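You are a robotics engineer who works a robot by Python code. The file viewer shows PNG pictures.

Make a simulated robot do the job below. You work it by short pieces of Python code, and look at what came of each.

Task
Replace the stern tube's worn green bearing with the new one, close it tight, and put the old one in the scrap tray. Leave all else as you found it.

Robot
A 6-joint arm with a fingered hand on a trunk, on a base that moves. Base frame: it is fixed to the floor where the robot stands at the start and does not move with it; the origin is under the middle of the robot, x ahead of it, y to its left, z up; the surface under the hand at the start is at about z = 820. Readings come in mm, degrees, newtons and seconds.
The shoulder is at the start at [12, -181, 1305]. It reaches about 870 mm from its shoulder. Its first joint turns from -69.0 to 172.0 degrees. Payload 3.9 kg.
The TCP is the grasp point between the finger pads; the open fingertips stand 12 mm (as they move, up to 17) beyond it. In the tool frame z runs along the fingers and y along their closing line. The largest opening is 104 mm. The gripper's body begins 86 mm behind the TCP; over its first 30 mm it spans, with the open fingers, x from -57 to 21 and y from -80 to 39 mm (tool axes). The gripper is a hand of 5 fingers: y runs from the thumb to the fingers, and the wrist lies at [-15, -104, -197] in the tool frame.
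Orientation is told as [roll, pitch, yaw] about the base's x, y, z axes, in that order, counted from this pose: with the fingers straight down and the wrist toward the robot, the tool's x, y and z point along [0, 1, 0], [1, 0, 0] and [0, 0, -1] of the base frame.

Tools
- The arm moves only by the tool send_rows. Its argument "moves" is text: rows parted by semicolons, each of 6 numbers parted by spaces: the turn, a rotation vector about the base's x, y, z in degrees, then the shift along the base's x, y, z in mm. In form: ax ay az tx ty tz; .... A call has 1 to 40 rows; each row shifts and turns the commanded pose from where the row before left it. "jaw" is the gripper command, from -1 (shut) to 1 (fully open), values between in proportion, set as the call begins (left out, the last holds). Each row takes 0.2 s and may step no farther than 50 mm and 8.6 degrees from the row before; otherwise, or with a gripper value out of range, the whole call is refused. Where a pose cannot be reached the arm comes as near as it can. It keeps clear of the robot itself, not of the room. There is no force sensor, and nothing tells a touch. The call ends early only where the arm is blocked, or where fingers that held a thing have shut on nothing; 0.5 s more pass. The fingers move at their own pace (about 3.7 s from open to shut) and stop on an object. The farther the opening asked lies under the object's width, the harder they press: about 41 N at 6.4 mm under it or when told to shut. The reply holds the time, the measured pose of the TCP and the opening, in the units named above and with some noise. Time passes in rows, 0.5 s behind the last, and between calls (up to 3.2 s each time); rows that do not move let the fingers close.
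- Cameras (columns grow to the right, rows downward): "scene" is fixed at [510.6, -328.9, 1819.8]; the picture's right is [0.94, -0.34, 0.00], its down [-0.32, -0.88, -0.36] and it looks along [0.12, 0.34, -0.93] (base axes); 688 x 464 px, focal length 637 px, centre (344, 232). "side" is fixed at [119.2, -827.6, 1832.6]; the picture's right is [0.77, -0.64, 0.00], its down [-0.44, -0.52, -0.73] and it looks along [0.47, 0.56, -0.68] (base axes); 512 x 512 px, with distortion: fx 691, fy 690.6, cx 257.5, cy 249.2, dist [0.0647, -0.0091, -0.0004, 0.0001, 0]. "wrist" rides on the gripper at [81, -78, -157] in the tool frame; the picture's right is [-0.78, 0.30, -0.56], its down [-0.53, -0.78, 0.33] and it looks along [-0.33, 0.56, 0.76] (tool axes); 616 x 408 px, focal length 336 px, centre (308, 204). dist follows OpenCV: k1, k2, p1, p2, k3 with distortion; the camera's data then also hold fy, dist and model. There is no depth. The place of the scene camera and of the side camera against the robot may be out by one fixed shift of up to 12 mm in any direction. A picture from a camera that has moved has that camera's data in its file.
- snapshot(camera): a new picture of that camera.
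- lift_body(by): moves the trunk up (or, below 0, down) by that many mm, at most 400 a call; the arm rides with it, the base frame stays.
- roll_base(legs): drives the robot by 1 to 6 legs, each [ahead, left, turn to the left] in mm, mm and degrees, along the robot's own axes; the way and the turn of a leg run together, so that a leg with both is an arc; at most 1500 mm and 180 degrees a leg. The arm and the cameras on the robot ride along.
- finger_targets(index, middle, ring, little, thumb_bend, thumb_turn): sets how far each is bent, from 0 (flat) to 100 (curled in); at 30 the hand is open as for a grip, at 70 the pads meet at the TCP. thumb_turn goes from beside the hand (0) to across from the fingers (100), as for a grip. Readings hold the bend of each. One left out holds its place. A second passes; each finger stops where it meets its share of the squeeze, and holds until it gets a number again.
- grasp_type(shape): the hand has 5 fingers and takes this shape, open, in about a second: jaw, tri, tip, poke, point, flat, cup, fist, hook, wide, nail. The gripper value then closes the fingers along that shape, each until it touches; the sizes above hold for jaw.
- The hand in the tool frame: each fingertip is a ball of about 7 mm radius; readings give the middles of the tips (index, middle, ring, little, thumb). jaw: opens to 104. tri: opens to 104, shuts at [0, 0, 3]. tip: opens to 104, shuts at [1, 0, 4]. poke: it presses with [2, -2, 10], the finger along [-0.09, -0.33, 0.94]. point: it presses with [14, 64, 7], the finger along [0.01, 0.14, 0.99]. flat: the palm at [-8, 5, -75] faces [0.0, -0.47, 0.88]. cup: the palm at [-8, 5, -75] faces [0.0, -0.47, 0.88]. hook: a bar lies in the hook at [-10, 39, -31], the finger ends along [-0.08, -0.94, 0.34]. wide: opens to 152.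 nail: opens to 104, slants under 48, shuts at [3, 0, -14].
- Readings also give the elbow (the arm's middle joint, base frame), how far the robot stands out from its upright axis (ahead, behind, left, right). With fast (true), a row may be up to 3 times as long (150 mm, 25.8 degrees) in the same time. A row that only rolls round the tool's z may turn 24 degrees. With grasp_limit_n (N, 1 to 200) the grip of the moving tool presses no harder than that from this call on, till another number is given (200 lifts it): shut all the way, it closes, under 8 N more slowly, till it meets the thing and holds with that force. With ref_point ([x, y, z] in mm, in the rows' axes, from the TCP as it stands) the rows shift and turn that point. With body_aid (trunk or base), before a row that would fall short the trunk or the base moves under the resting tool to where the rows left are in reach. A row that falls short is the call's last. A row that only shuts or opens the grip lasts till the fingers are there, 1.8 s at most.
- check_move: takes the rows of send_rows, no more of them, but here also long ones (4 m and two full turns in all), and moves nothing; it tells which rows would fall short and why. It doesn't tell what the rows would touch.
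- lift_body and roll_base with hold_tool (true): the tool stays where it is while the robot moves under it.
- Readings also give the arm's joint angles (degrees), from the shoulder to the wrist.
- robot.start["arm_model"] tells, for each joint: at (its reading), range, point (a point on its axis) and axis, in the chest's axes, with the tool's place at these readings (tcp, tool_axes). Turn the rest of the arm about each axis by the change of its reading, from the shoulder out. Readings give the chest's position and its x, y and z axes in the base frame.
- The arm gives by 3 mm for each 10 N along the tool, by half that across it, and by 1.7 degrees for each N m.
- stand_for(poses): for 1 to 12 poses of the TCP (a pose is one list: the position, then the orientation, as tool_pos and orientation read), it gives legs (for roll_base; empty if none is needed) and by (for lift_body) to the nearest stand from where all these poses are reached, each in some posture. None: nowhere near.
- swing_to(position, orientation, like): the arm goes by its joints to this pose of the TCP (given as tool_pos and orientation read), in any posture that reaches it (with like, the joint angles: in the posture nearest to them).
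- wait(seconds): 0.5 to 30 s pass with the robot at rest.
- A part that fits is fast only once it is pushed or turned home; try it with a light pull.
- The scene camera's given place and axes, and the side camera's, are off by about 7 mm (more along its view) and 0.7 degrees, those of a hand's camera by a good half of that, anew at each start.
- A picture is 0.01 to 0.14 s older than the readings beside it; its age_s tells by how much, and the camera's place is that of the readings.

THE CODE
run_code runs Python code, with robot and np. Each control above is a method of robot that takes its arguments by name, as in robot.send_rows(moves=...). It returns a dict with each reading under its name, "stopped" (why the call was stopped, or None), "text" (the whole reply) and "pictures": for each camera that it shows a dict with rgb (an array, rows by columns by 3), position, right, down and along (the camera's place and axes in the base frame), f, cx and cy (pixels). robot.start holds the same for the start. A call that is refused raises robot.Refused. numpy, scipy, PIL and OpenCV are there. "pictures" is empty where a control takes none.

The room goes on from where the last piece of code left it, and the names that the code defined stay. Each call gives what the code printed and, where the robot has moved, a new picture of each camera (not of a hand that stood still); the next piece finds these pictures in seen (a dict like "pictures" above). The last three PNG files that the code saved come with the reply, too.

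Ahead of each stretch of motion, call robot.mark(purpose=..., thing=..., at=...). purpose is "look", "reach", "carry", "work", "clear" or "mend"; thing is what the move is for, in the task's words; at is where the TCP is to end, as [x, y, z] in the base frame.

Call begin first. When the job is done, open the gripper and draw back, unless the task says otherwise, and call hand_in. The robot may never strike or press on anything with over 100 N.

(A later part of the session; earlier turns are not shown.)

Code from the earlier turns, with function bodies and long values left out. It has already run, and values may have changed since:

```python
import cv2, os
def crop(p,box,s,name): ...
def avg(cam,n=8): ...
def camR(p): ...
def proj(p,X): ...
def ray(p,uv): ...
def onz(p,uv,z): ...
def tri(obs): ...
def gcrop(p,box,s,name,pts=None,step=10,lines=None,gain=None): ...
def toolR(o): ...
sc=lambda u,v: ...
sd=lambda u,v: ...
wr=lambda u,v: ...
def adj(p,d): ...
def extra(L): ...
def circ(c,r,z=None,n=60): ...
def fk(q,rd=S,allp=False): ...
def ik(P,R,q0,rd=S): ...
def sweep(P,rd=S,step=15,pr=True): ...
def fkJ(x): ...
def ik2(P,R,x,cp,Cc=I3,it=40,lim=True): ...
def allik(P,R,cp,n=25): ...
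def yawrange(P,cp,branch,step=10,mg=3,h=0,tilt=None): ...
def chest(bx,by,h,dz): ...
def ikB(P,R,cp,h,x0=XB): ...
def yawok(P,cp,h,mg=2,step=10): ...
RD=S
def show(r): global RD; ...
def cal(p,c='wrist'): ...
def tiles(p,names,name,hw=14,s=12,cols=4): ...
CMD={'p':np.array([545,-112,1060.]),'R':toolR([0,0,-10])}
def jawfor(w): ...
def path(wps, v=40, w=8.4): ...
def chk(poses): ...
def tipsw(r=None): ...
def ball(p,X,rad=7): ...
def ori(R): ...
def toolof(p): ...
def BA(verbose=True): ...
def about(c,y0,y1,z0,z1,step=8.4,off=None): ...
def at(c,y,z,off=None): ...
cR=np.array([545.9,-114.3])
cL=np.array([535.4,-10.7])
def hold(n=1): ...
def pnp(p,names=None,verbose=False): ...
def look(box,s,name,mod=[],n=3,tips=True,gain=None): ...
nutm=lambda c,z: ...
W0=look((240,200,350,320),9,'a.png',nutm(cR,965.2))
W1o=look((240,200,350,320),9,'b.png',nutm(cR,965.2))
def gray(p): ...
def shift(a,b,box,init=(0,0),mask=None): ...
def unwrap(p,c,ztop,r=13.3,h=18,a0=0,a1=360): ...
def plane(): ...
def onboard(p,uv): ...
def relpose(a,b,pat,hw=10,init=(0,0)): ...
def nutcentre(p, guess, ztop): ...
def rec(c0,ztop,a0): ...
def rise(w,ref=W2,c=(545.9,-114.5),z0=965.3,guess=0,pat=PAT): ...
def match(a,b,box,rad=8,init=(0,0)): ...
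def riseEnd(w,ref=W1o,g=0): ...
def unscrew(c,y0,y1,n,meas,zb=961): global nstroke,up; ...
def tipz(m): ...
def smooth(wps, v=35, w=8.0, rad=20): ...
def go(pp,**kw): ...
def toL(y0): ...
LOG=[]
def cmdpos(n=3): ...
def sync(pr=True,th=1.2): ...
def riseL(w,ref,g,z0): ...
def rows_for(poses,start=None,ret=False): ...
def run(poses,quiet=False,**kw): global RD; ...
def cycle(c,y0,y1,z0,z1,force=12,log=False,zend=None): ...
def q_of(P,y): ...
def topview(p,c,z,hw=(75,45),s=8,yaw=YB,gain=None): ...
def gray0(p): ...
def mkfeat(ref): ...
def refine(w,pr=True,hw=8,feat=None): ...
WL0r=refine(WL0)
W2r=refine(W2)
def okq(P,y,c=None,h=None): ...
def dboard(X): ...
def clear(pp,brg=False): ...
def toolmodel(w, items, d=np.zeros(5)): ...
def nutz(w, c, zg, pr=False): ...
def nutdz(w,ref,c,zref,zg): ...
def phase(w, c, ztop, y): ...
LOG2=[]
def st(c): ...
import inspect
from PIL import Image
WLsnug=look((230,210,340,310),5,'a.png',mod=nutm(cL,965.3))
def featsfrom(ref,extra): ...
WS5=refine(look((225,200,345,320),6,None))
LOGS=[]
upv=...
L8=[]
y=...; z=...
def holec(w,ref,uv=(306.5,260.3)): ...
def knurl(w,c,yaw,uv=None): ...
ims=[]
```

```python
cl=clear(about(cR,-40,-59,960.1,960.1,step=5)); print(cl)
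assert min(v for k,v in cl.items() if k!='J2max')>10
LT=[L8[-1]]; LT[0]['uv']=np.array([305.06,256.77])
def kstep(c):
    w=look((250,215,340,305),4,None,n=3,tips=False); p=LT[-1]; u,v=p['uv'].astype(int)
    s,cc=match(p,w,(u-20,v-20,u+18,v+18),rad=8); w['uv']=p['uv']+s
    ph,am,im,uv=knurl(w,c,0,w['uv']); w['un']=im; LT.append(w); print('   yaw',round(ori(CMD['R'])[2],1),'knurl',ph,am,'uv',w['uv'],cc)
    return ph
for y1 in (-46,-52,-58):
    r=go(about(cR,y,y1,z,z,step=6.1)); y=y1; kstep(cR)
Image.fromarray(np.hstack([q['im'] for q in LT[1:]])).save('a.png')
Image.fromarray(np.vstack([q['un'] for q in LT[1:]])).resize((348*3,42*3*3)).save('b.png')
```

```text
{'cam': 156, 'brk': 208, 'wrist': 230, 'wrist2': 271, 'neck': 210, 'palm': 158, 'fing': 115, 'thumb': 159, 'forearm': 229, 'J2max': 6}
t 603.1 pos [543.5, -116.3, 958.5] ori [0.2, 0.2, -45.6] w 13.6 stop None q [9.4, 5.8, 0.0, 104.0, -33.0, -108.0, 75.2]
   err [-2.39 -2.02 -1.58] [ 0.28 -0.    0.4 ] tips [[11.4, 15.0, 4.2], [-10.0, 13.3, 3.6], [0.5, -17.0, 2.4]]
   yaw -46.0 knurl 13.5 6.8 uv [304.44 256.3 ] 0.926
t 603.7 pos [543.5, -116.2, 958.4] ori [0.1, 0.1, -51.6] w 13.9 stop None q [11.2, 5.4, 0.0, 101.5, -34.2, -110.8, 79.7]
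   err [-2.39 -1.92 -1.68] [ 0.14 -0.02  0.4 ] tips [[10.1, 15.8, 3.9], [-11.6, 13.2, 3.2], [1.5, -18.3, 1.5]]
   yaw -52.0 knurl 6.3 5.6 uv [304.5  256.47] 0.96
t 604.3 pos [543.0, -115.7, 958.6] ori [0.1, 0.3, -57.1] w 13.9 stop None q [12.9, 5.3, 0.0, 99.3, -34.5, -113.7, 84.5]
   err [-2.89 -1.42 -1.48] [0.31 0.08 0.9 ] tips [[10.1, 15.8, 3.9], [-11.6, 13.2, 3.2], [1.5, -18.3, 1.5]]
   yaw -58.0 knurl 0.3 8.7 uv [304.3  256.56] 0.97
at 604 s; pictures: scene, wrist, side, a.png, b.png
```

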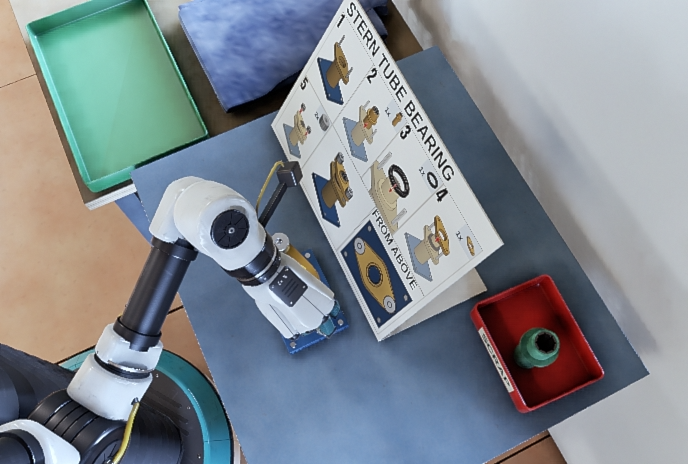

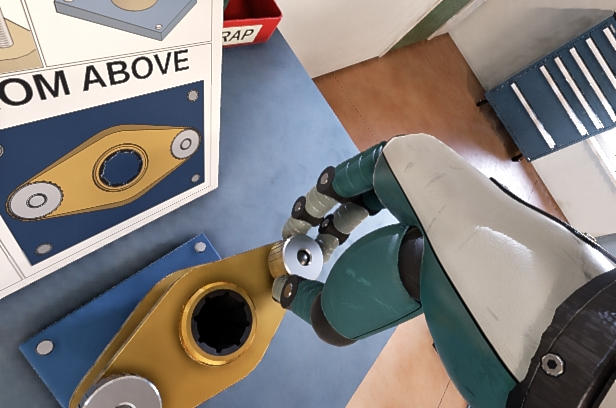

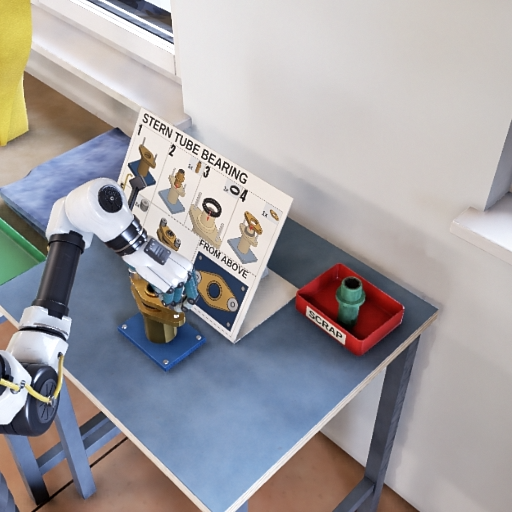

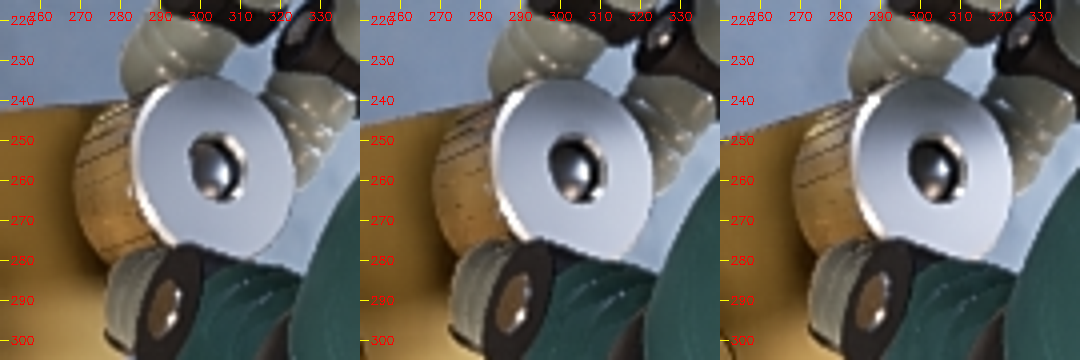

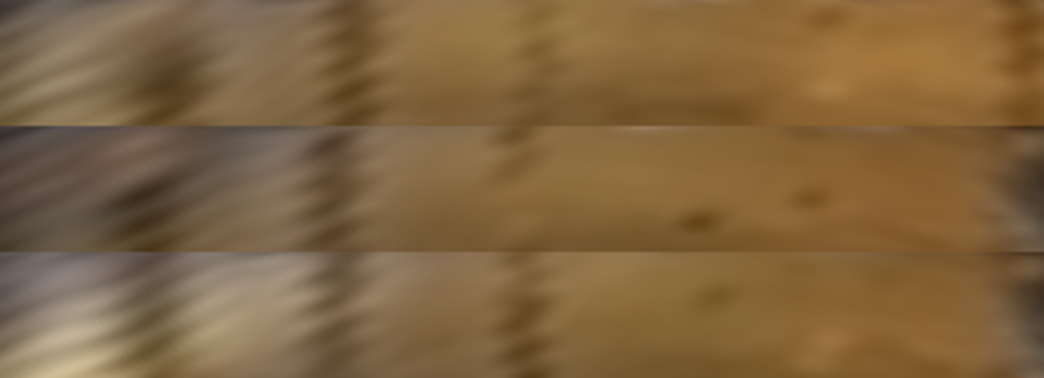

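```python
r=run(hold(1),jaw=jawfor(40),quiet=True); sync()
y=40; z=960.5
r=go(about(cR,-58,y,CMD['p'][2],z,step=8.45))
w0=look((250,215,340,305),4,None,n=3,tips=False)
r=run(hold(1),jaw=-1,grasp_limit_n=200)
w=look((250,215,340,305),4,None,n=3,tips=False)
Image.fromarray(np.hstack([gcrop(w0,(260,220,340,300),8,None),gcrop(w,(260,220,340,300),8,None)])).save('a.png')
```

```text
t 609.2 pos [546.3, -113.5, 960.1] ori [0.4, 0.3, 40.1] w 40.4 stop None q [-14.5, 45.1, 0.0, 122.9, 27.9, -66.1, 27.6]
   err [ 0.41  0.78 -0.38] [0.11 0.49 0.1 ] tips [[8.6, 27.4, 3.7], [-9.3, 26.1, 4.3], [0.5, -28.4, 2.2]]
t 611.2 pos [544.9, -112.3, 958.6] ori [0.5, 0.2, 40.0] w 13.1 stop None q [-14.7, 45.1, 0.0, 123.0, 27.9, -65.8, 27.7]
   err [-0.99  1.98 -1.88] [ 0.25  0.47 -0.  ] tips [[11.7, 9.6, 3.1], [-8.4, 15.7, 3.3], [-0.2, -17.8, 2.1]]
at 611 s; pictures: scene, wrist, side, a.png
```

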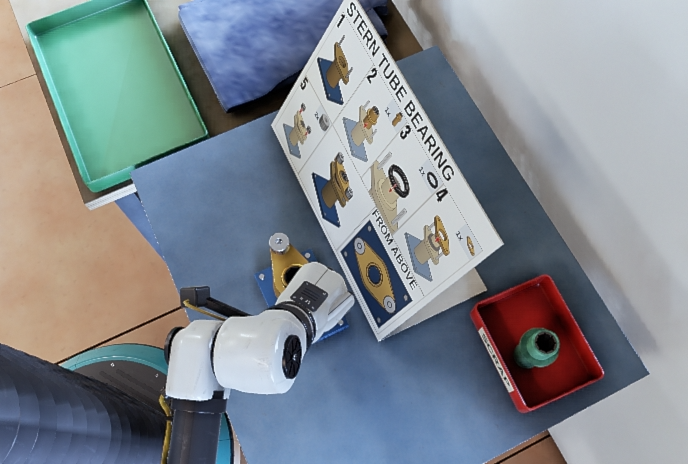

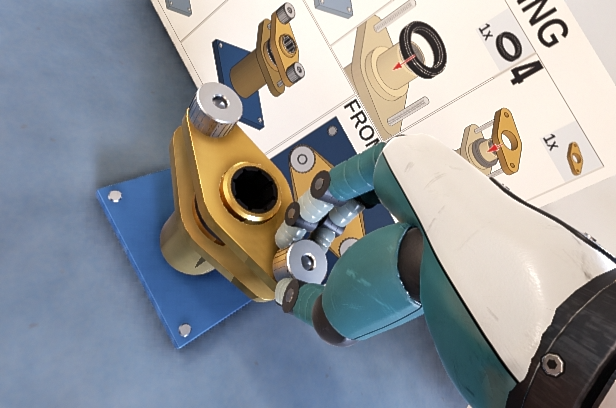

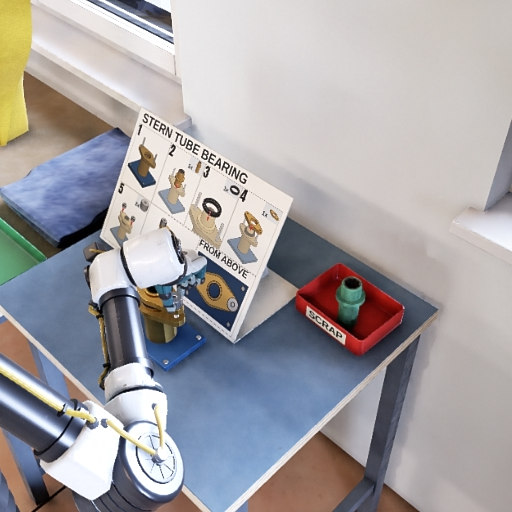

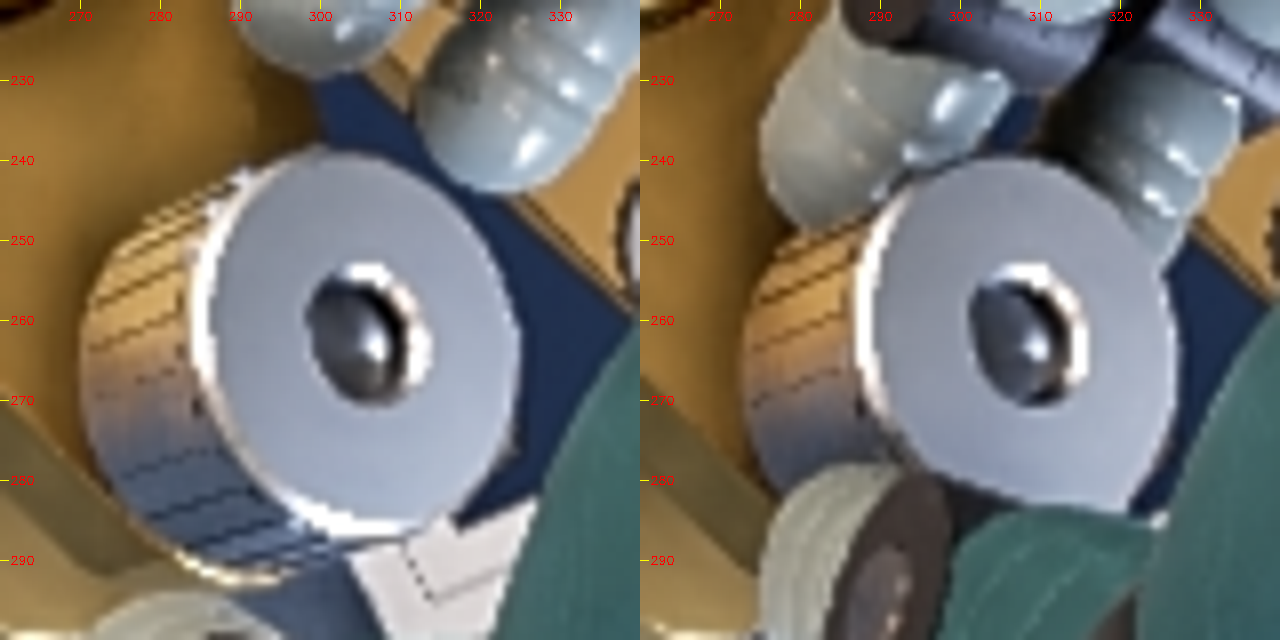

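```python
w0['uv']=np.array([306,261.8]); w['uv']=np.array([308.4,262.0]); LT=[w]
print(knurl(w0,cR,0,w0['uv'])[:2]); ph=knurl(w,cR,0,w['uv'])[0]; print(ph)
still=0
while y>-5:
    y1=y-7; r=go(about(cR,y,y1,z,z,step=7.1)); y=y1; p2=kstep(cR); d=(ph-p2+4)%15-4; ph=p2; print('   turned',round(d,1))
    still=still+1 if d<2 else 0
    if still>=2: break
Image.fromarray(np.hstack([q['im'] for q in LT[-5:]])).save('a.png')
Image.fromarray(np.vstack([q['un'] for q in LT[1:]])).resize((348*3,42*2*(len(LT)-1))).save('b.png')
```

```text
(13.8, 8.6)
13.2
t 611.9 pos [543.0, -112.2, 960.3] ori [0.7, 0.1, 33.4] w 12.7 stop None q [-13.3, 40.5, 0.0, 123.3, 22.1, -70.2, 31.8]
   err [-2.89  2.08 -0.18] [0.53 0.47 0.4 ] tips [[9.7, 10.5, 3.6], [-9.3, 16.1, 3.9], [-4.5, -18.1, 2.1]]
   yaw 33.0 knurl 14.4 8.1 uv [311.55 263.27] 0.921
   turned -1.2
t 612.6 pos [544.7, -111.1, 959.1] ori [0.9, 0.0, 26.6] w 12.3 stop None q [-11.7, 35.5, 0.0, 123.3, 15.6, -74.4, 35.5]
   err [-1.19  3.18 -1.38] [0.81 0.4  0.6 ] tips [[9.0, 9.8, 3.3], [-8.1, 16.8, 4.1], [-5.6, -17.9, 2.4]]
   yaw 26.0 knurl 14.9 9.5 uv [312.52 263.23] 0.908
   turned -0.5
at 613 s; pictures: scene, wrist, side, a.png, b.png
```

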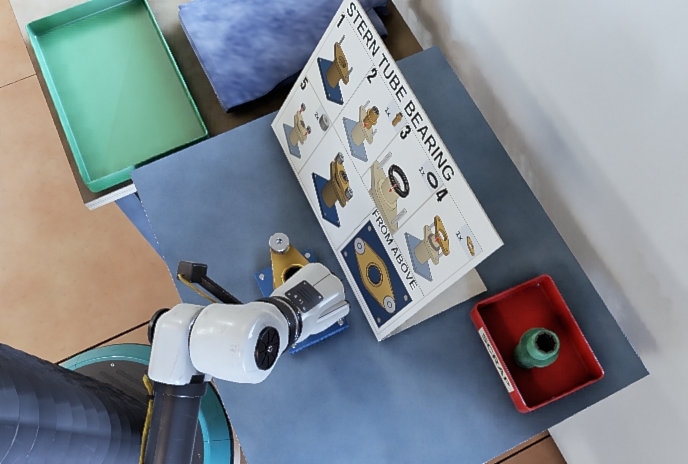

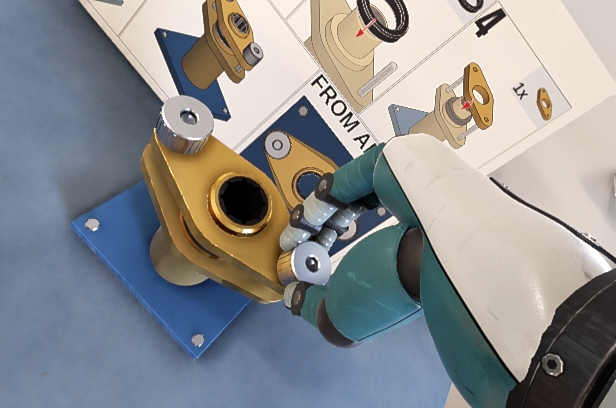

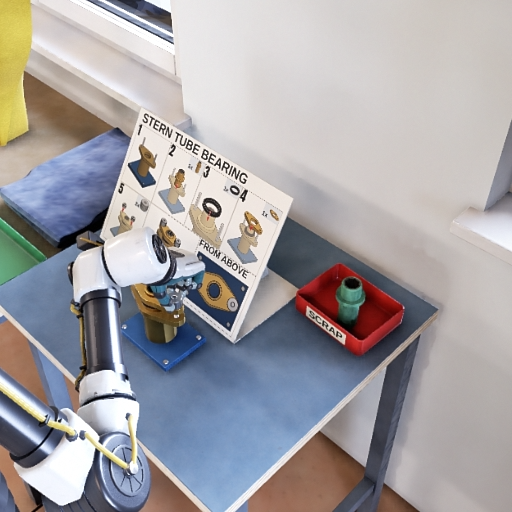

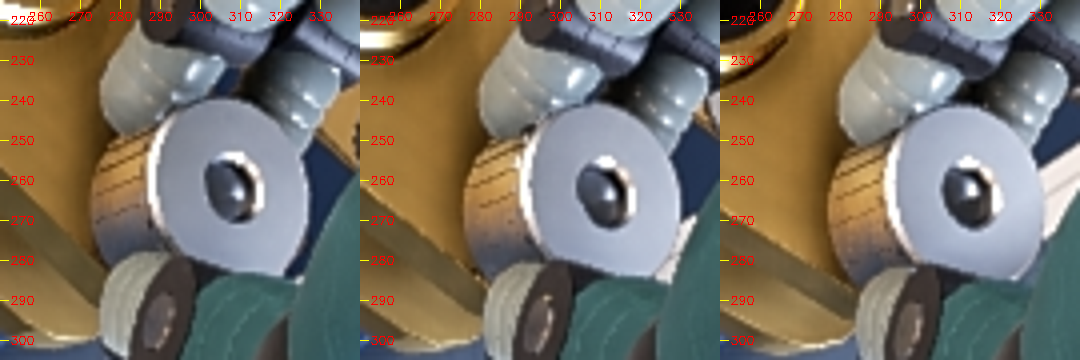

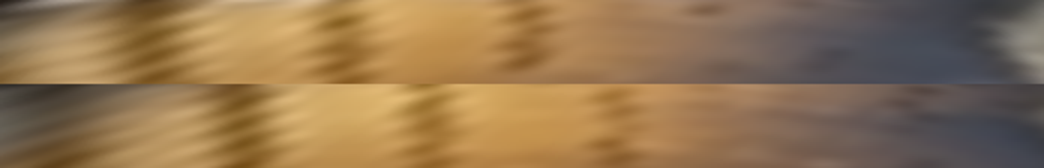

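```python
print('originally',knurl(W1o,cR,0,(305.5,260.5))[:2],knurl(W2r,cR,0)[:2],knurl(W0,cR,0)[:2])
for nx in (-2.0,-3.5,-4.2):
    NO=np.array([nx,0.5,0]); y1=y-7
    r=go(about(cR,y,y1,z,z,step=7.1)); y=y1; p2=kstep(cR); d=(ph-p2+4)%15-4; ph=p2; print('   turned',round(d,1))
    wv=refine(LT[-1],pr=False); print('   vis',wv['P'],ori(wv['R']),'defl(tool)',(wv['P']-CMD['p'])@CMD['R'])
    if r['fingertips'][4][0]<-12 or r['grip_width']<9: break
Image.fromarray(np.hstack([q['im'] for q in LT[-4:]])).save('a.png')
Image.fromarray(np.vstack([q['un'] for q in LT[1:]])).resize((348*3,42*2*(len(LT)-1))).save('b.png')
```

```text
originally (12.8, 7.0) (13.3, 7.8) (8.7, 8.2)
t 613.3 pos [550.5, -106.2, 959.6] ori [0.7, 0.0, 19.6] w 11.3 stop None q [-8.7, 29.6, 0.0, 122.3, 8.7, -79.2, 37.6]
   err [ 5.71  6.38 -0.88] [0.66 0.23 0.6 ] tips [[8.3, 7.2, 2.7], [-8.9, 9.3, 2.3], [12.4, 3.2, -5.8]]
   yaw 19.0 knurl 7.5 3.6 uv [321.8  261.15] 0.219
   turned 7.4
   vis [ 550.69 -106.98  958.91] [ 0.72 -0.2  19.61] defl(tool) [3.38 7.4  1.57]
t 614.0 pos [551.7, -108.0, 961.7] ori [0.6, -0.6, 12.5] w 1.2 stop None q [-6.4, 24.4, 0.0, 121.7, 1.5, -83.3, 40.1]
   err [7.01 2.98 1.22] [ 0.71 -0.46  0.5 ] tips [[9.5, 8.8, 4.4], [-9.5, 9.8, 3.7], [12.2, 3.0, -3.5]]
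   yaw 12.0 knurl 5.0 4.3 uv [320.56 261.43] 0.641
   turned 2.5
   vis [ 551.65 -106.52  961.26] [ 0.59 -0.57 12.53] defl(tool) [ 2.92  7.73 -0.78]
at 614 s; pictures: scene, wrist, side, a.png, b.png
```

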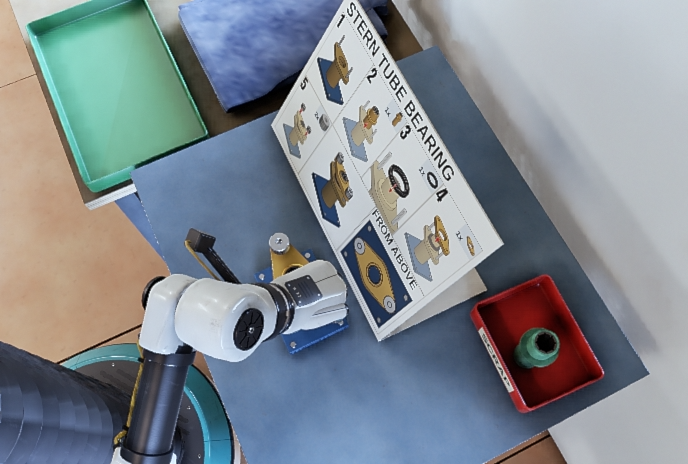

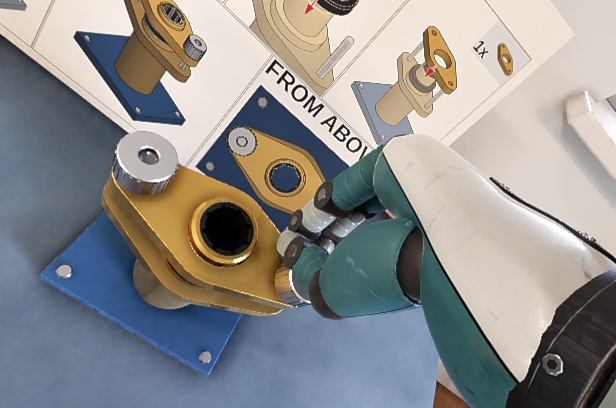

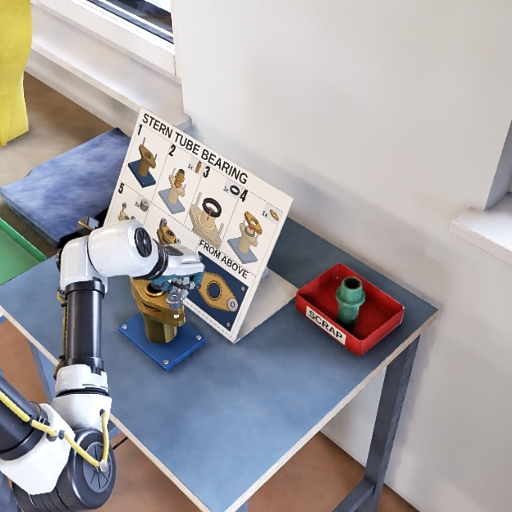

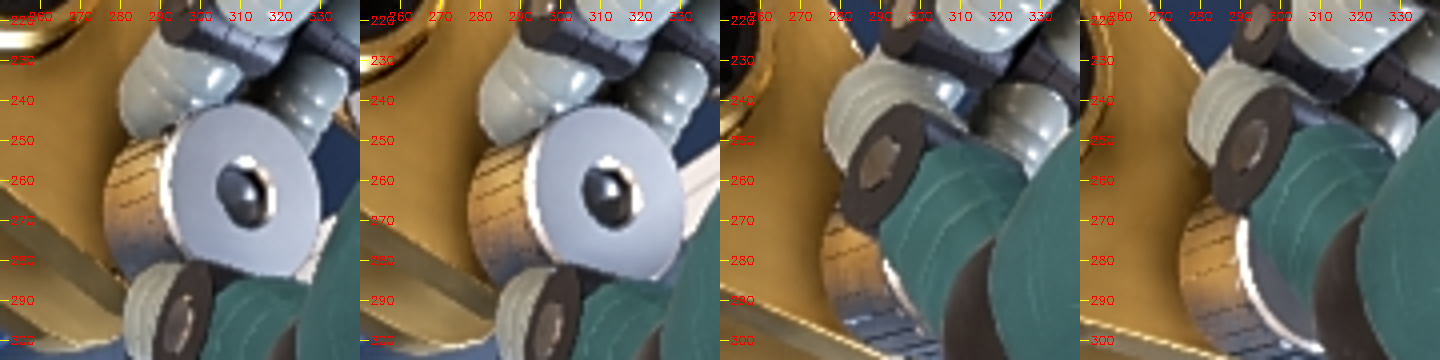

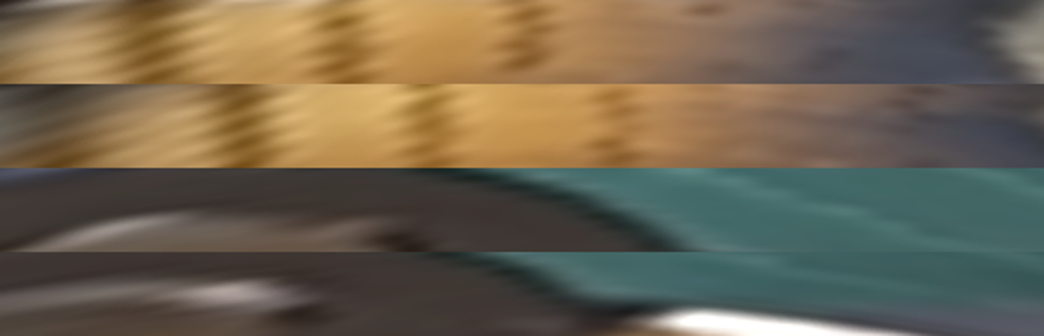

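```python
NO=np.zeros(3)
robot.mark(purpose='mend',thing='right gland nut',at=[546,-114,980])
r=go(path([((cR[0]+2,cR[1]+3,964),y,6),((cR[0]+2,cR[1]+3,972),y,4),((cR[0],cR[1],980),y,4)]),jaw=jawfor(40))
if r['grip_width']<38: r=run(hold(1),jaw=jawfor(40))
w=refine(look((240,220,330,310),7,None,n=4,tips=False)); Image.fromarray(w['im']).save('a.png'); print(proj(w,[cR[0],cR[1],965.3]))
```

```text
t 615.6 pos [546.2, -114.6, 978.9] ori [0.5, 0.1, 12.0] w 42.9 stop None q [-6.3, 27.6, 0.0, 124.4, 4.4, -87.0, 42.2]
   err [ 0.31 -0.32 -1.08] [ 0.47  0.2  -0.  ] tips [[8.9, 27.5, 4.6], [-8.8, 27.9, 4.2], [0.0, -28.7, 2.6]]
refine n 172 rms 0.17 tool [ 546.09 -114.73  979.36] [ 0.5   0.15 12.03] | read [ 546.3  -114.99  978.53] [ 0.42  0.25 12.01]
[[288.85 267.08]]
at 616 s; pictures: scene, wrist, side, a.png
```

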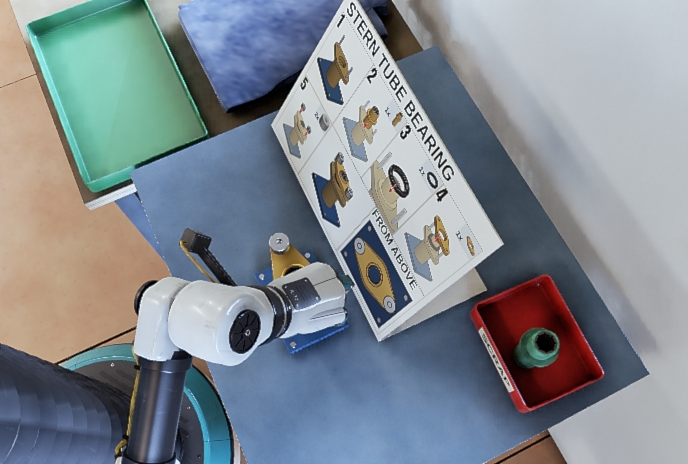

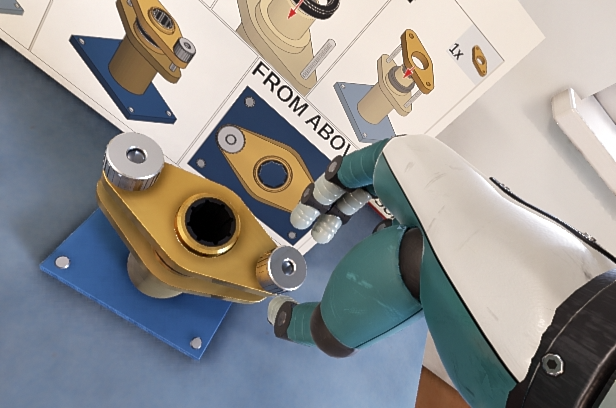

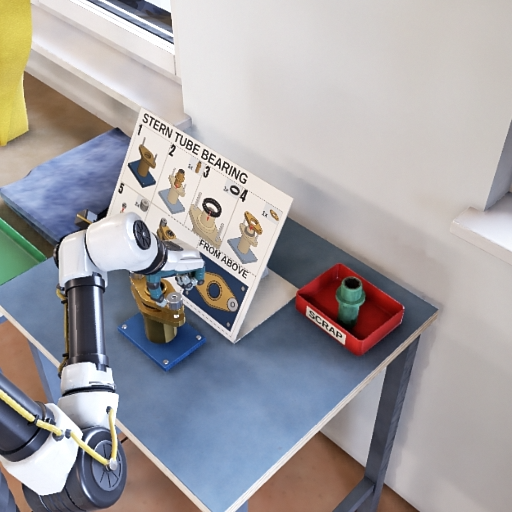

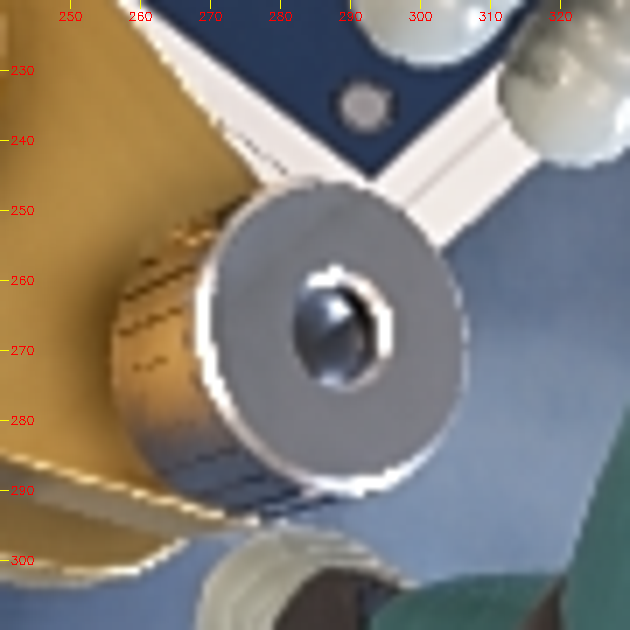

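```python
WT5=w
def topfit(w,uv0,ztop=965.3):
    # centre of the nut from the edge of its top face / silhouette
    X=onz(w,uv0,ztop); G=w['rgb'].astype(np.float32); best=None
    t=np.linspace(0,2*np.pi,72,endpoint=False); U=np.c_[np.cos(t),np.sin(t),0*t]
    def samp(P):
        m=proj(w,P).astype(np.float32)-.5; return cv2.remap(G,m[None,:,0],m[None,:,1],cv2.INTER_LINEAR)[0]
    for dx in np.arange(-1.2,1.21,.1):
        for dy in np.arange(-1.2,1.21,.1):
            C=X+[dx,dy,0]; sc_=np.sqrt(np.linalg.norm(samp(C+U*12.1)-samp(C+U*12.9),axis=1)).sum()
            if best is None or sc_>best[0]: best=(sc_,C)
    return proj(w,best[1])[0]
for nm,q,uv in (('now',w,(288.9,267)),('open40',w0,w0['uv']),('grip',LT[0],LT[0]['uv']),('33',LT[1],LT[1]['uv']),('26',LT[2],LT[2]['uv'])):
    u2=topfit(q,uv); print(nm,knurl(q,cR,0,uv)[:2],u2,knurl(q,cR,0,u2)[:2])
print([(a,okq((cL[0],cL[1],960),a)) for a in range(-60,150,15)])
for ya,yb in ((-10,-60),(12,-60),(60,10),(110,35)):
    pp=smooth([((cR[0],cR[1],990),y,10),((cL[0],cL[1],990),ya),((cL[0],cL[1],959),ya,12)],v=35)+about(cL,ya,yb,959,959)
    print(ya,yb,len(pp),robot.check_move(moves=rows_for(pp))['text'][:400])
```

```text
now (13.3, 8.6) [288.66 266.79] (14.3, 9.1)
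open40 (13.8, 8.6) [306.34 261.84] (13.2, 8.5)
grip (13.2, 7.6) [308.92 261.74] (13.2, 7.5)
33 (14.4, 8.1) [311.91 263.02] (14.6, 8.4)
26 (14.9, 9.5) [313.04 263.22] (14.1, 9.1)
[(-60, '24/-7/81/-111'), (-45, '20/-8/88/-103'), (-30, '15/-7/95/-96'), (-15, '12/-6/101/-90'), (0, '9/-3/106/-86'), (15, '7/1/110/-84'), (30, '5/7/113/-83'), (45, '4/14/114/-81'), (60, '5/21/114/-80'), (75, '7/26/111/-81'), (90, '10/29/106/-85'), (105, '15/29/101/-92'), (120, '20/27/94/-101'), (135, '26/24/87/-111')]
-10 -60 12 every row is in reach
fingertips at the last pose, as now bent (base frame): [[557.0, -29.0, 955.0], [541.0, -38.0, 955.0], [510.0, -17.0, 1014.0], [500.0, -22.0, 1021.0], [521.0, 15.0, 956.0]]
12 -60 15 every row is in reach
fingertips at the last pose, as now bent (base frame): [[557.0, -29.0, 955.0], [541.0, -38.0, 955.0], [510.0, -17.0, 1014.0], [500.0, -22.0, 1021.0], [521.0, 15.0, 956.0]]
60 10 15 every row is in reach
fingertips at the last pose, as now bent (base frame): [[560.0, 3.0, 955.0], [563.0, -15.0, 955.0], [533.0, -36.0, 1014.0], [534.0, -48.0, 1021.0], [507.0, -15.0, 956.0]]
110 35 24 every row is in reach
fingertips at the last pose, as now bent (base frame): [[552.0, 12.0, 955.0], [563.0, -2.0, 955.0], [544.0, -35.0, 1014.0], [550.0, -45.0, 1021.0], [511.0, -27.0, 956.0]]
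at 616 s; pictures: scene, wrist, side
```

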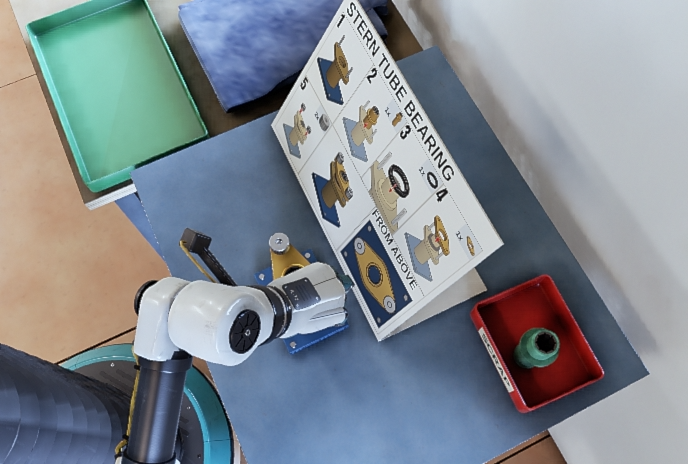

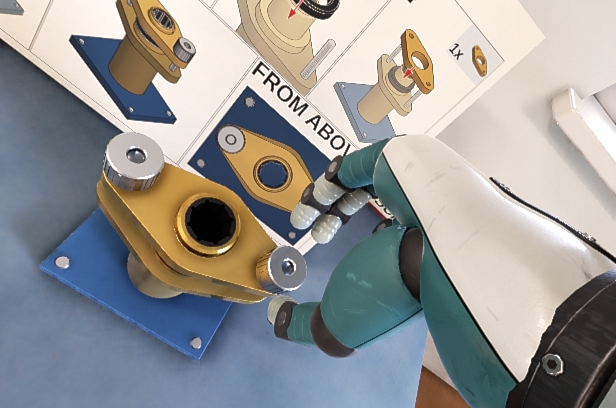

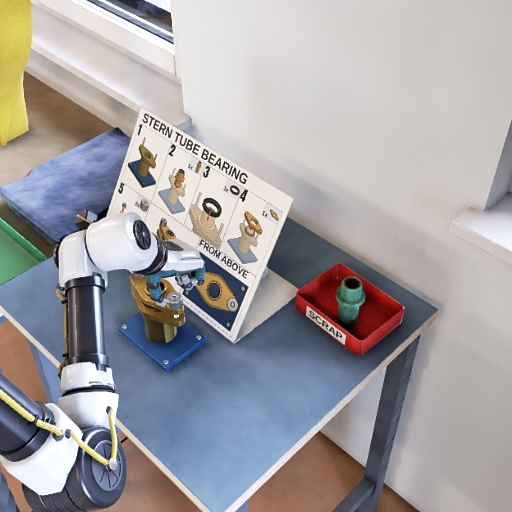

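```python
def findtop(w,uv0=(306,261),ztop=965.3,rng=6):
    X=onz(w,uv0,ztop); G=w['rgb'].astype(np.float32); best=None
    t=np.linspace(0,2*np.pi,48,endpoint=False); U=np.c_[np.cos(t),np.sin(t),0*t]
    def samp(P):
        m=proj(w,P).astype(np.float32)-.5; return cv2.remap(G,m[None,:,0],m[None,:,1],cv2.INTER_LINEAR)[0]
    for dx in np.arange(-rng,rng+.01,.4):
        for dy in np.arange(-rng,rng+.01,.4):
            C=X+[dx,dy,0]; a,b,c_,d_,e_=[samp(C+U*r_) for r_ in (12.0,13.0,9,6,4)]
            n=lambda v:np.sqrt(np.linalg.norm(v,axis=1)).sum()
            sc_=n(a-b)+n(d_-e_)-n(a-c_)-n(c_-d_)
            if best is None or sc_>best[0]: best=(sc_,C)
    return topfit(w,proj(w,best[1])[0],ztop)
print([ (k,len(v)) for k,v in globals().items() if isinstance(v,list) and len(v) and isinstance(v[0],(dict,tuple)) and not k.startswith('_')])
ims=[]
for nm in ['W0','W1','W1o','W2','W3','W4','WL1','WLsnug']:
    q=globals()[nm]; u=findtop(q); k=knurl(q,cR,0,u); print(nm,round(ori(q['R'])[2]),u,k[:2]); ims.append(gcrop(q,(255,215,345,310),4,None,pts=[u]))
Image.fromarray(np.vstack([np.hstack(ims[:4]),np.hstack(ims[4:])])).save('a.png')
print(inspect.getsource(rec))
```

```text
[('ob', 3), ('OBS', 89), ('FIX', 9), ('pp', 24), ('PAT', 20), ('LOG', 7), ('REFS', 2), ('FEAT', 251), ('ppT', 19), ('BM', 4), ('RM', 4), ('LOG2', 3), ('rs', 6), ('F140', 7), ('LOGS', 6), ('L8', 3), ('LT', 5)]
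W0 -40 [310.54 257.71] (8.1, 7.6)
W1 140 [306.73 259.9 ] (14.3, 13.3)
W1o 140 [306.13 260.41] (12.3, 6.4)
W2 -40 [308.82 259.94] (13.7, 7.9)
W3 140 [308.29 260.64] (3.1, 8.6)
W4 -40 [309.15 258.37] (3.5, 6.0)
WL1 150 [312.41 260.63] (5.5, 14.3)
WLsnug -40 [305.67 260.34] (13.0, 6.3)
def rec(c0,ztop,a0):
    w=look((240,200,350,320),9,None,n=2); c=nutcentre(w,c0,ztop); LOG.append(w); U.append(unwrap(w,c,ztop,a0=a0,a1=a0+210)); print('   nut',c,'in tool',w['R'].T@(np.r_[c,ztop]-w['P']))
at 616 s; pictures: a.png
```

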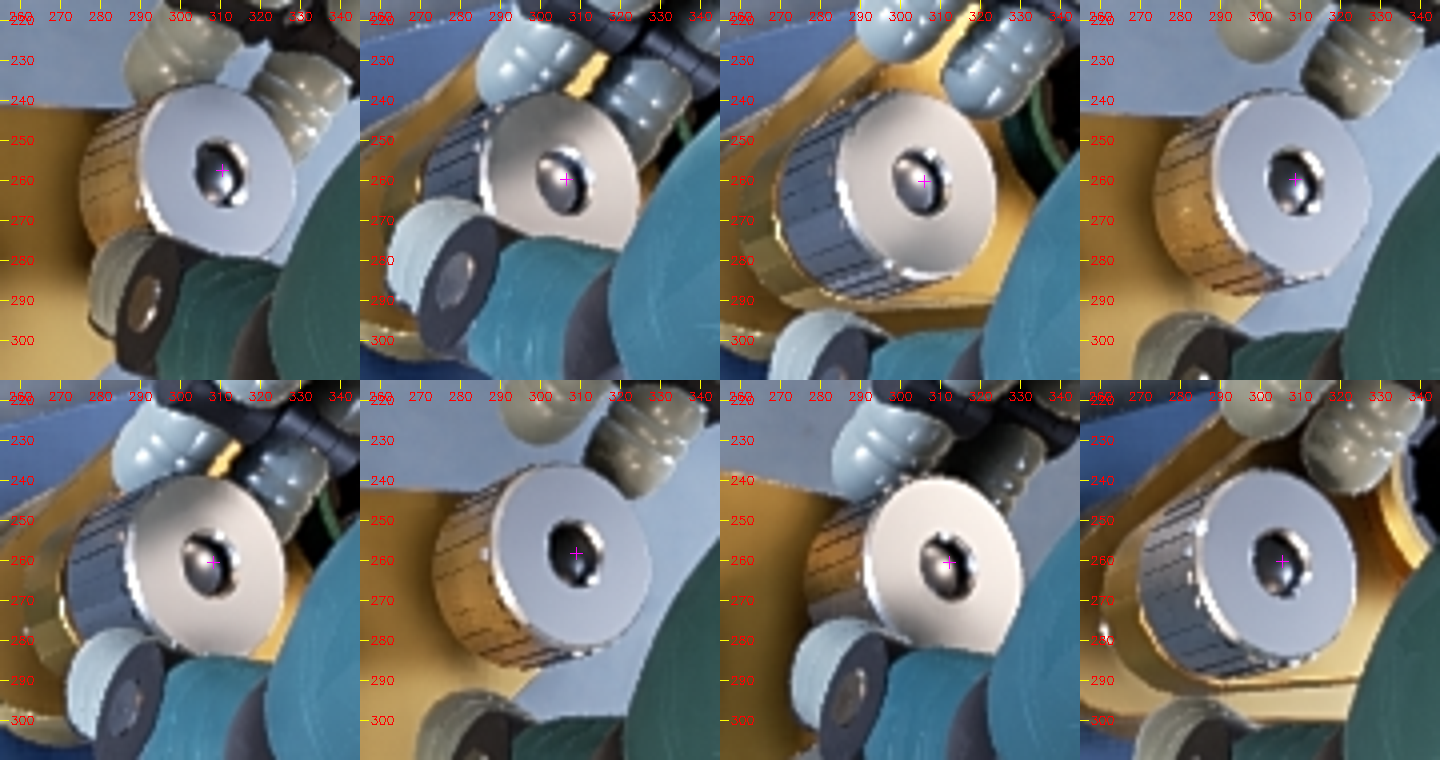

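```python
ims=[]
for q in LOG+LOG2:
    u=findtop(q); k=knurl(q,cR,0,u); print(q['P'],ori(q['R']),u,k[:2]); ims.append(gcrop(q,(255,215,345,310),4,None,pts=[u]))
Image.fromarray(np.vstack([np.hstack(ims[:5]),np.hstack(ims[5:])])).save('a.png')
q=WL0r; u=findtop(q,proj(q,[cL[0],cL[1],965.3])[0],rng=2); print('left orig',u,knurl(q,cL,0,u)[:2])
```

```text
[535.46 -10.26 959.52] [ 0.15  0.47 -4.9 ] [309.02 259.94] (7.7, 8.4)
[535.23  -9.98 958.99] [ 0.07  0.5  -4.91] [309.99 261.89] (7.4, 7.2)
[535.11  -9.5  959.47] [-0.21  0.3  27.49] [308.9  260.55] (12.5, 6.8)
[536.7  -11.48 959.07] [ 0.09  0.42 37.57] [307.41 260.21] (12.5, 7.6)
[536.36 -11.32 959.93] [ 0.3   0.07 47.69] [307.51 259.98] (9.4, 5.2)
[535.63 -11.26 959.  ] [ 0.57  0.12 54.66] [307.38 259.71] (1.1, 5.6)
[533.94 -10.49 960.27] [ 0.5  -0.01 61.96] [309.28 259.99] (10.9, 6.0)
[535.69 -11.65 959.99] [ 0.44 -0.28 20.24] [306.02 259.63] (3.3, 8.8)
[535.49 -11.12 960.65] [-0.09  0.09 -9.85] [306.11 260.33] (7.9, 7.3)
[535.05 -11.48 960.67] [  0.1    0.12 -39.75] [305.62 260.16] (12.1, 7.9)
left orig [288.2 267.7] (6.9, 5.4)
at 616 s; pictures: a.png
```

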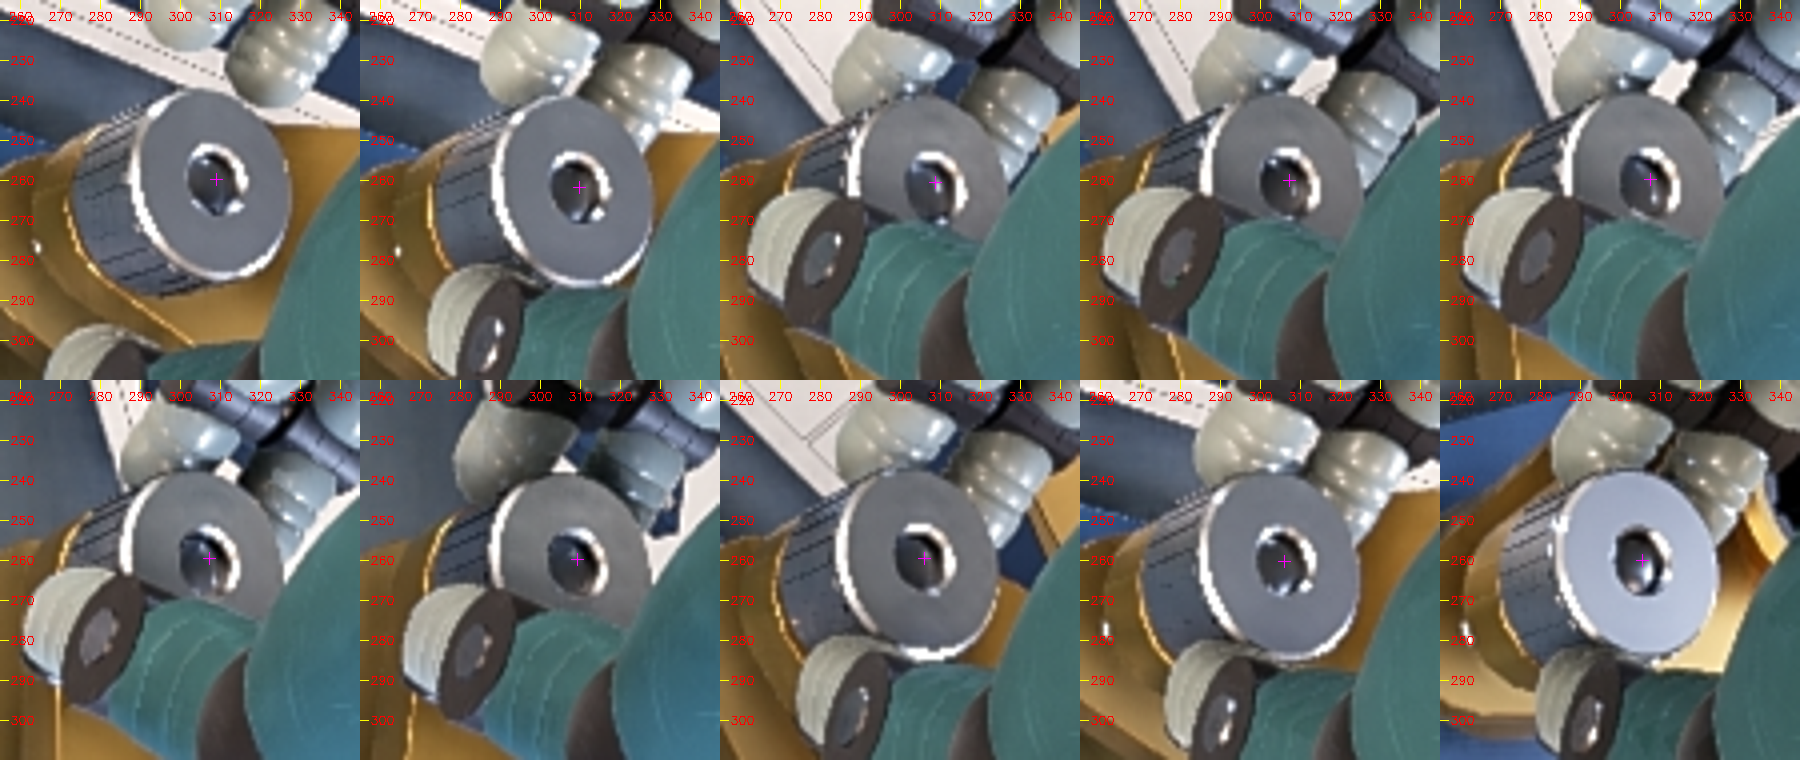

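```python
robot.mark(purpose='reach',thing='left gland nut',at=[535,-11,960])
NO=np.array([1.0,0.3,0]); ya=45; z=960.3
pp=smooth([((cR[0],cR[1]+2,989),y,10),(at(cL,ya,989),ya),(at(cL,ya,975),ya,10)],v=30)
pp2=pp+[(at(cL,ya,zz),toolR([0,0,ya])) for zz in (968,963,z)]+about(cL,ya,-55,z,z)
print(robot.check_move(moves=rows_for(pp2))['text'],clear(pp2))
r=go(pp); y=ya
w=refine(look((240,215,340,310),6,None,n=3,tips=True)); u=findtop(w,proj(w,[cL[0],cL[1],965.3])[0],rng=3); X=onz(w,u,965.3); print(u,X,'in tool',(X-w['P'])@w['R'],knurl(w,cL,0,u)[:2])
Image.fromarray(w['im']).save('a.png')
```

```text
every row is in reach
fingertips at the last pose, as now bent (base frame): [[557.0, -28.0, 956.0], [542.0, -38.0, 956.0], [510.0, -20.0, 1015.0], [500.0, -25.0, 1022.0], [518.0, 13.0, 957.0]] {'cam': 164, 'brk': 216, 'wrist': 238, 'wrist2': 280, 'neck': 211, 'palm': 139, 'fing': 105, 'thumb': 164, 'forearm': 236, 'J2max': 27}
t 618.1 pos [535.6, -10.0, 975.2] ori [0.4, 0.3, 44.7] w 42.8 stop None q [6.0, 14.8, 0.0, 117.3, 14.4, -85.6, 4.9]
   err [-0.29  1.58  0.22] [ 0.07  0.49 -0.3 ] tips [[8.9, 27.5, 4.6], [-8.8, 27.9, 4.2], [0.0, -28.7, 2.6]]
refine n 38 rms 0.09 tool [536.67 -10.59 974.44] [ 0.51  0.29 44.88] | read [536.45 -11.73 974.61] [ 0.23  0.46 44.83]
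[292.51 266.31] [535.7 -10.7 965.3] in tool [ 0.52 -0.72  9.15] (12.9, 9.8)
at 618 s; pictures: scene, wrist, side, a.png
```

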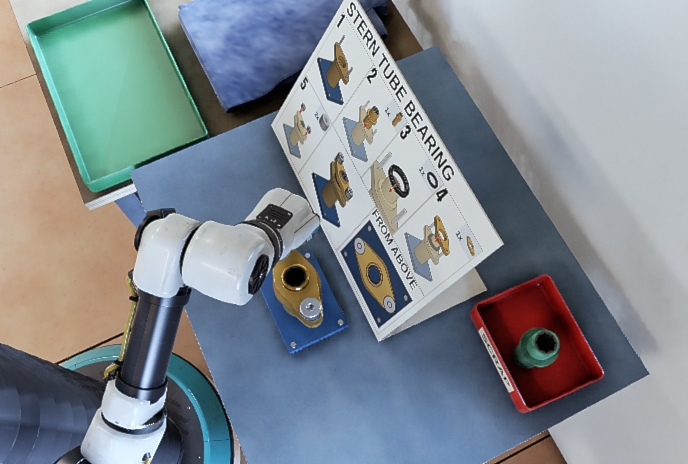

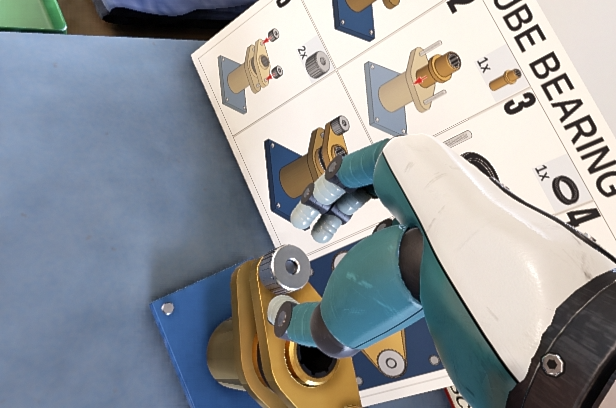

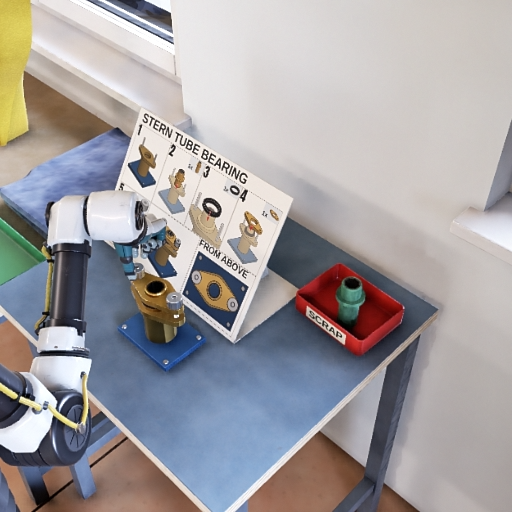

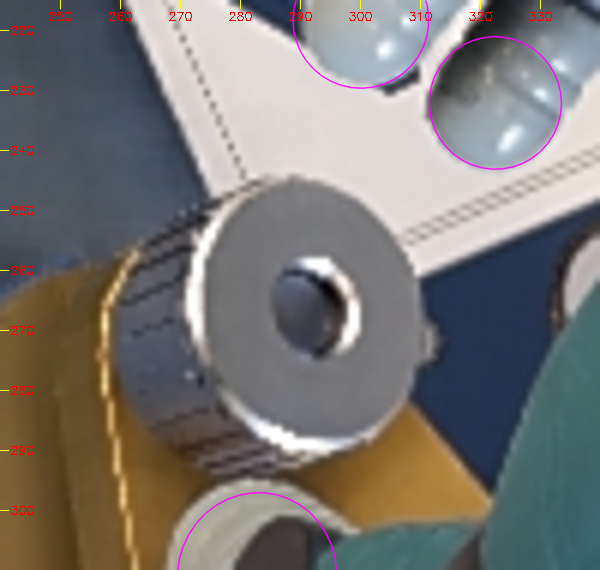

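```python
NO=np.array([1.8,0.8,0])
r=go(path([(at(cL,y,z),y,7.5)]),quiet=True)
robot.mark(purpose='work',thing='left gland nut',at=[535,-11,960])
r=run(hold(1),jaw=-1,grasp_limit_n=200)
def kstep(c):
    w=look((250,215,340,305),4,None,n=3,tips=False); w['uv']=findtop(w,rng=7)
    ph,am,im,uv=knurl(w,c,0,w['uv']); w['un']=im; LT.append(w); X=onz(w,uv,965.3); w['nt']=(X-w['P'])@w['R']
    w['im']=gcrop(w,(250,215,340,305),4,None,pts=[uv])
    print('   yaw',round(ori(CMD['R'])[2],1),'knurl',ph,am,'uv',w['uv'],'nut in tool',w['nt'])
    return ph
LT=[]; ph=kstep(cL)
for k in range(3):
    if LT[-1]['nt'][0]<-3: break
    y1=y-7; r=go(about(cL,y,y1,z,z,step=7.1)); y=y1; p2=kstep(cL); d=(ph-p2+3)%15-3; ph=p2; print('   turned',round(d,1))
    if r['grip_width']<10: break
Image.fromarray(np.hstack([q['im'] for q in LT[-5:]])).save('a.png')
```

```text
t 620.6 pos [537.2, -12.5, 960.3] ori [0.2, 0.1, 44.5] w 17.1 stop None q [4.9, 14.4, 0.0, 115.6, 13.7, -82.9, 4.3]
   err [1.11 0.08 0.02] [ 0.07  0.21 -0.5 ] tips [[8.9, 14.3, 2.9], [-5.5, 14.1, 4.1], [2.5, -18.1, 3.1]]
   yaw 45.0 knurl 12.5 7.9 uv [302.66 259.13] nut in tool [ 3.17 -0.96 -5.81]
t 621.3 pos [533.6, -10.4, 959.7] ori [0.5, -0.1, 38.2] w 15.7 stop None q [4.6, 11.2, 0.0, 115.8, 7.3, -83.1, 8.7]
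   err [-2.29  2.18 -0.58] [0.46 0.23 0.2 ] tips [[5.2, 15.7, 3.3], [-10.1, 14.9, 3.7], [-3.4, -16.5, 2.2]]
   yaw 38.0 knurl 12.9 9.1 uv [308.34 260.15] nut in tool [-0.38  0.34 -5.81]
   turned -0.4
t 622.0 pos [535.0, -11.1, 960.8] ori [0.3, 0.0, 31.4] w 15.2 stop None q [5.2, 8.0, 0.0, 115.0, 0.5, -83.9, 13.1]
   err [-0.59  1.58  0.52] [0.26 0.16 0.4 ] tips [[4.2, 16.1, 3.4], [-8.2, 15.7, 3.8], [-3.5, -18.7, 1.9]]
   yaw 31.0 knurl 12.1 8.9 uv [306.5 260.4] nut in tool [ 0.23  0.05 -4.97]
   turned 0.8
t 622.6 pos [535.0, -10.0, 960.3] ori [0.4, -0.2, 24.7] w 15.2 stop None q [5.7, 4.9, 0.0, 113.9, -6.2, -84.1, 17.5]
   err [-0.39  2.68  0.02] [ 0.45 -0.02  0.7 ] tips [[4.2, 16.1, 3.4], [-9.0, 15.3, 4.3], [-4.7, -19.2, 1.7]]
   yaw 24.0 knurl 9.2 8.7 uv [307.16 261.58] nut in tool [-0.32 -0.45 -5.13]
   turned 2.9
at 623 s; pictures: scene, wrist, side, a.png
```

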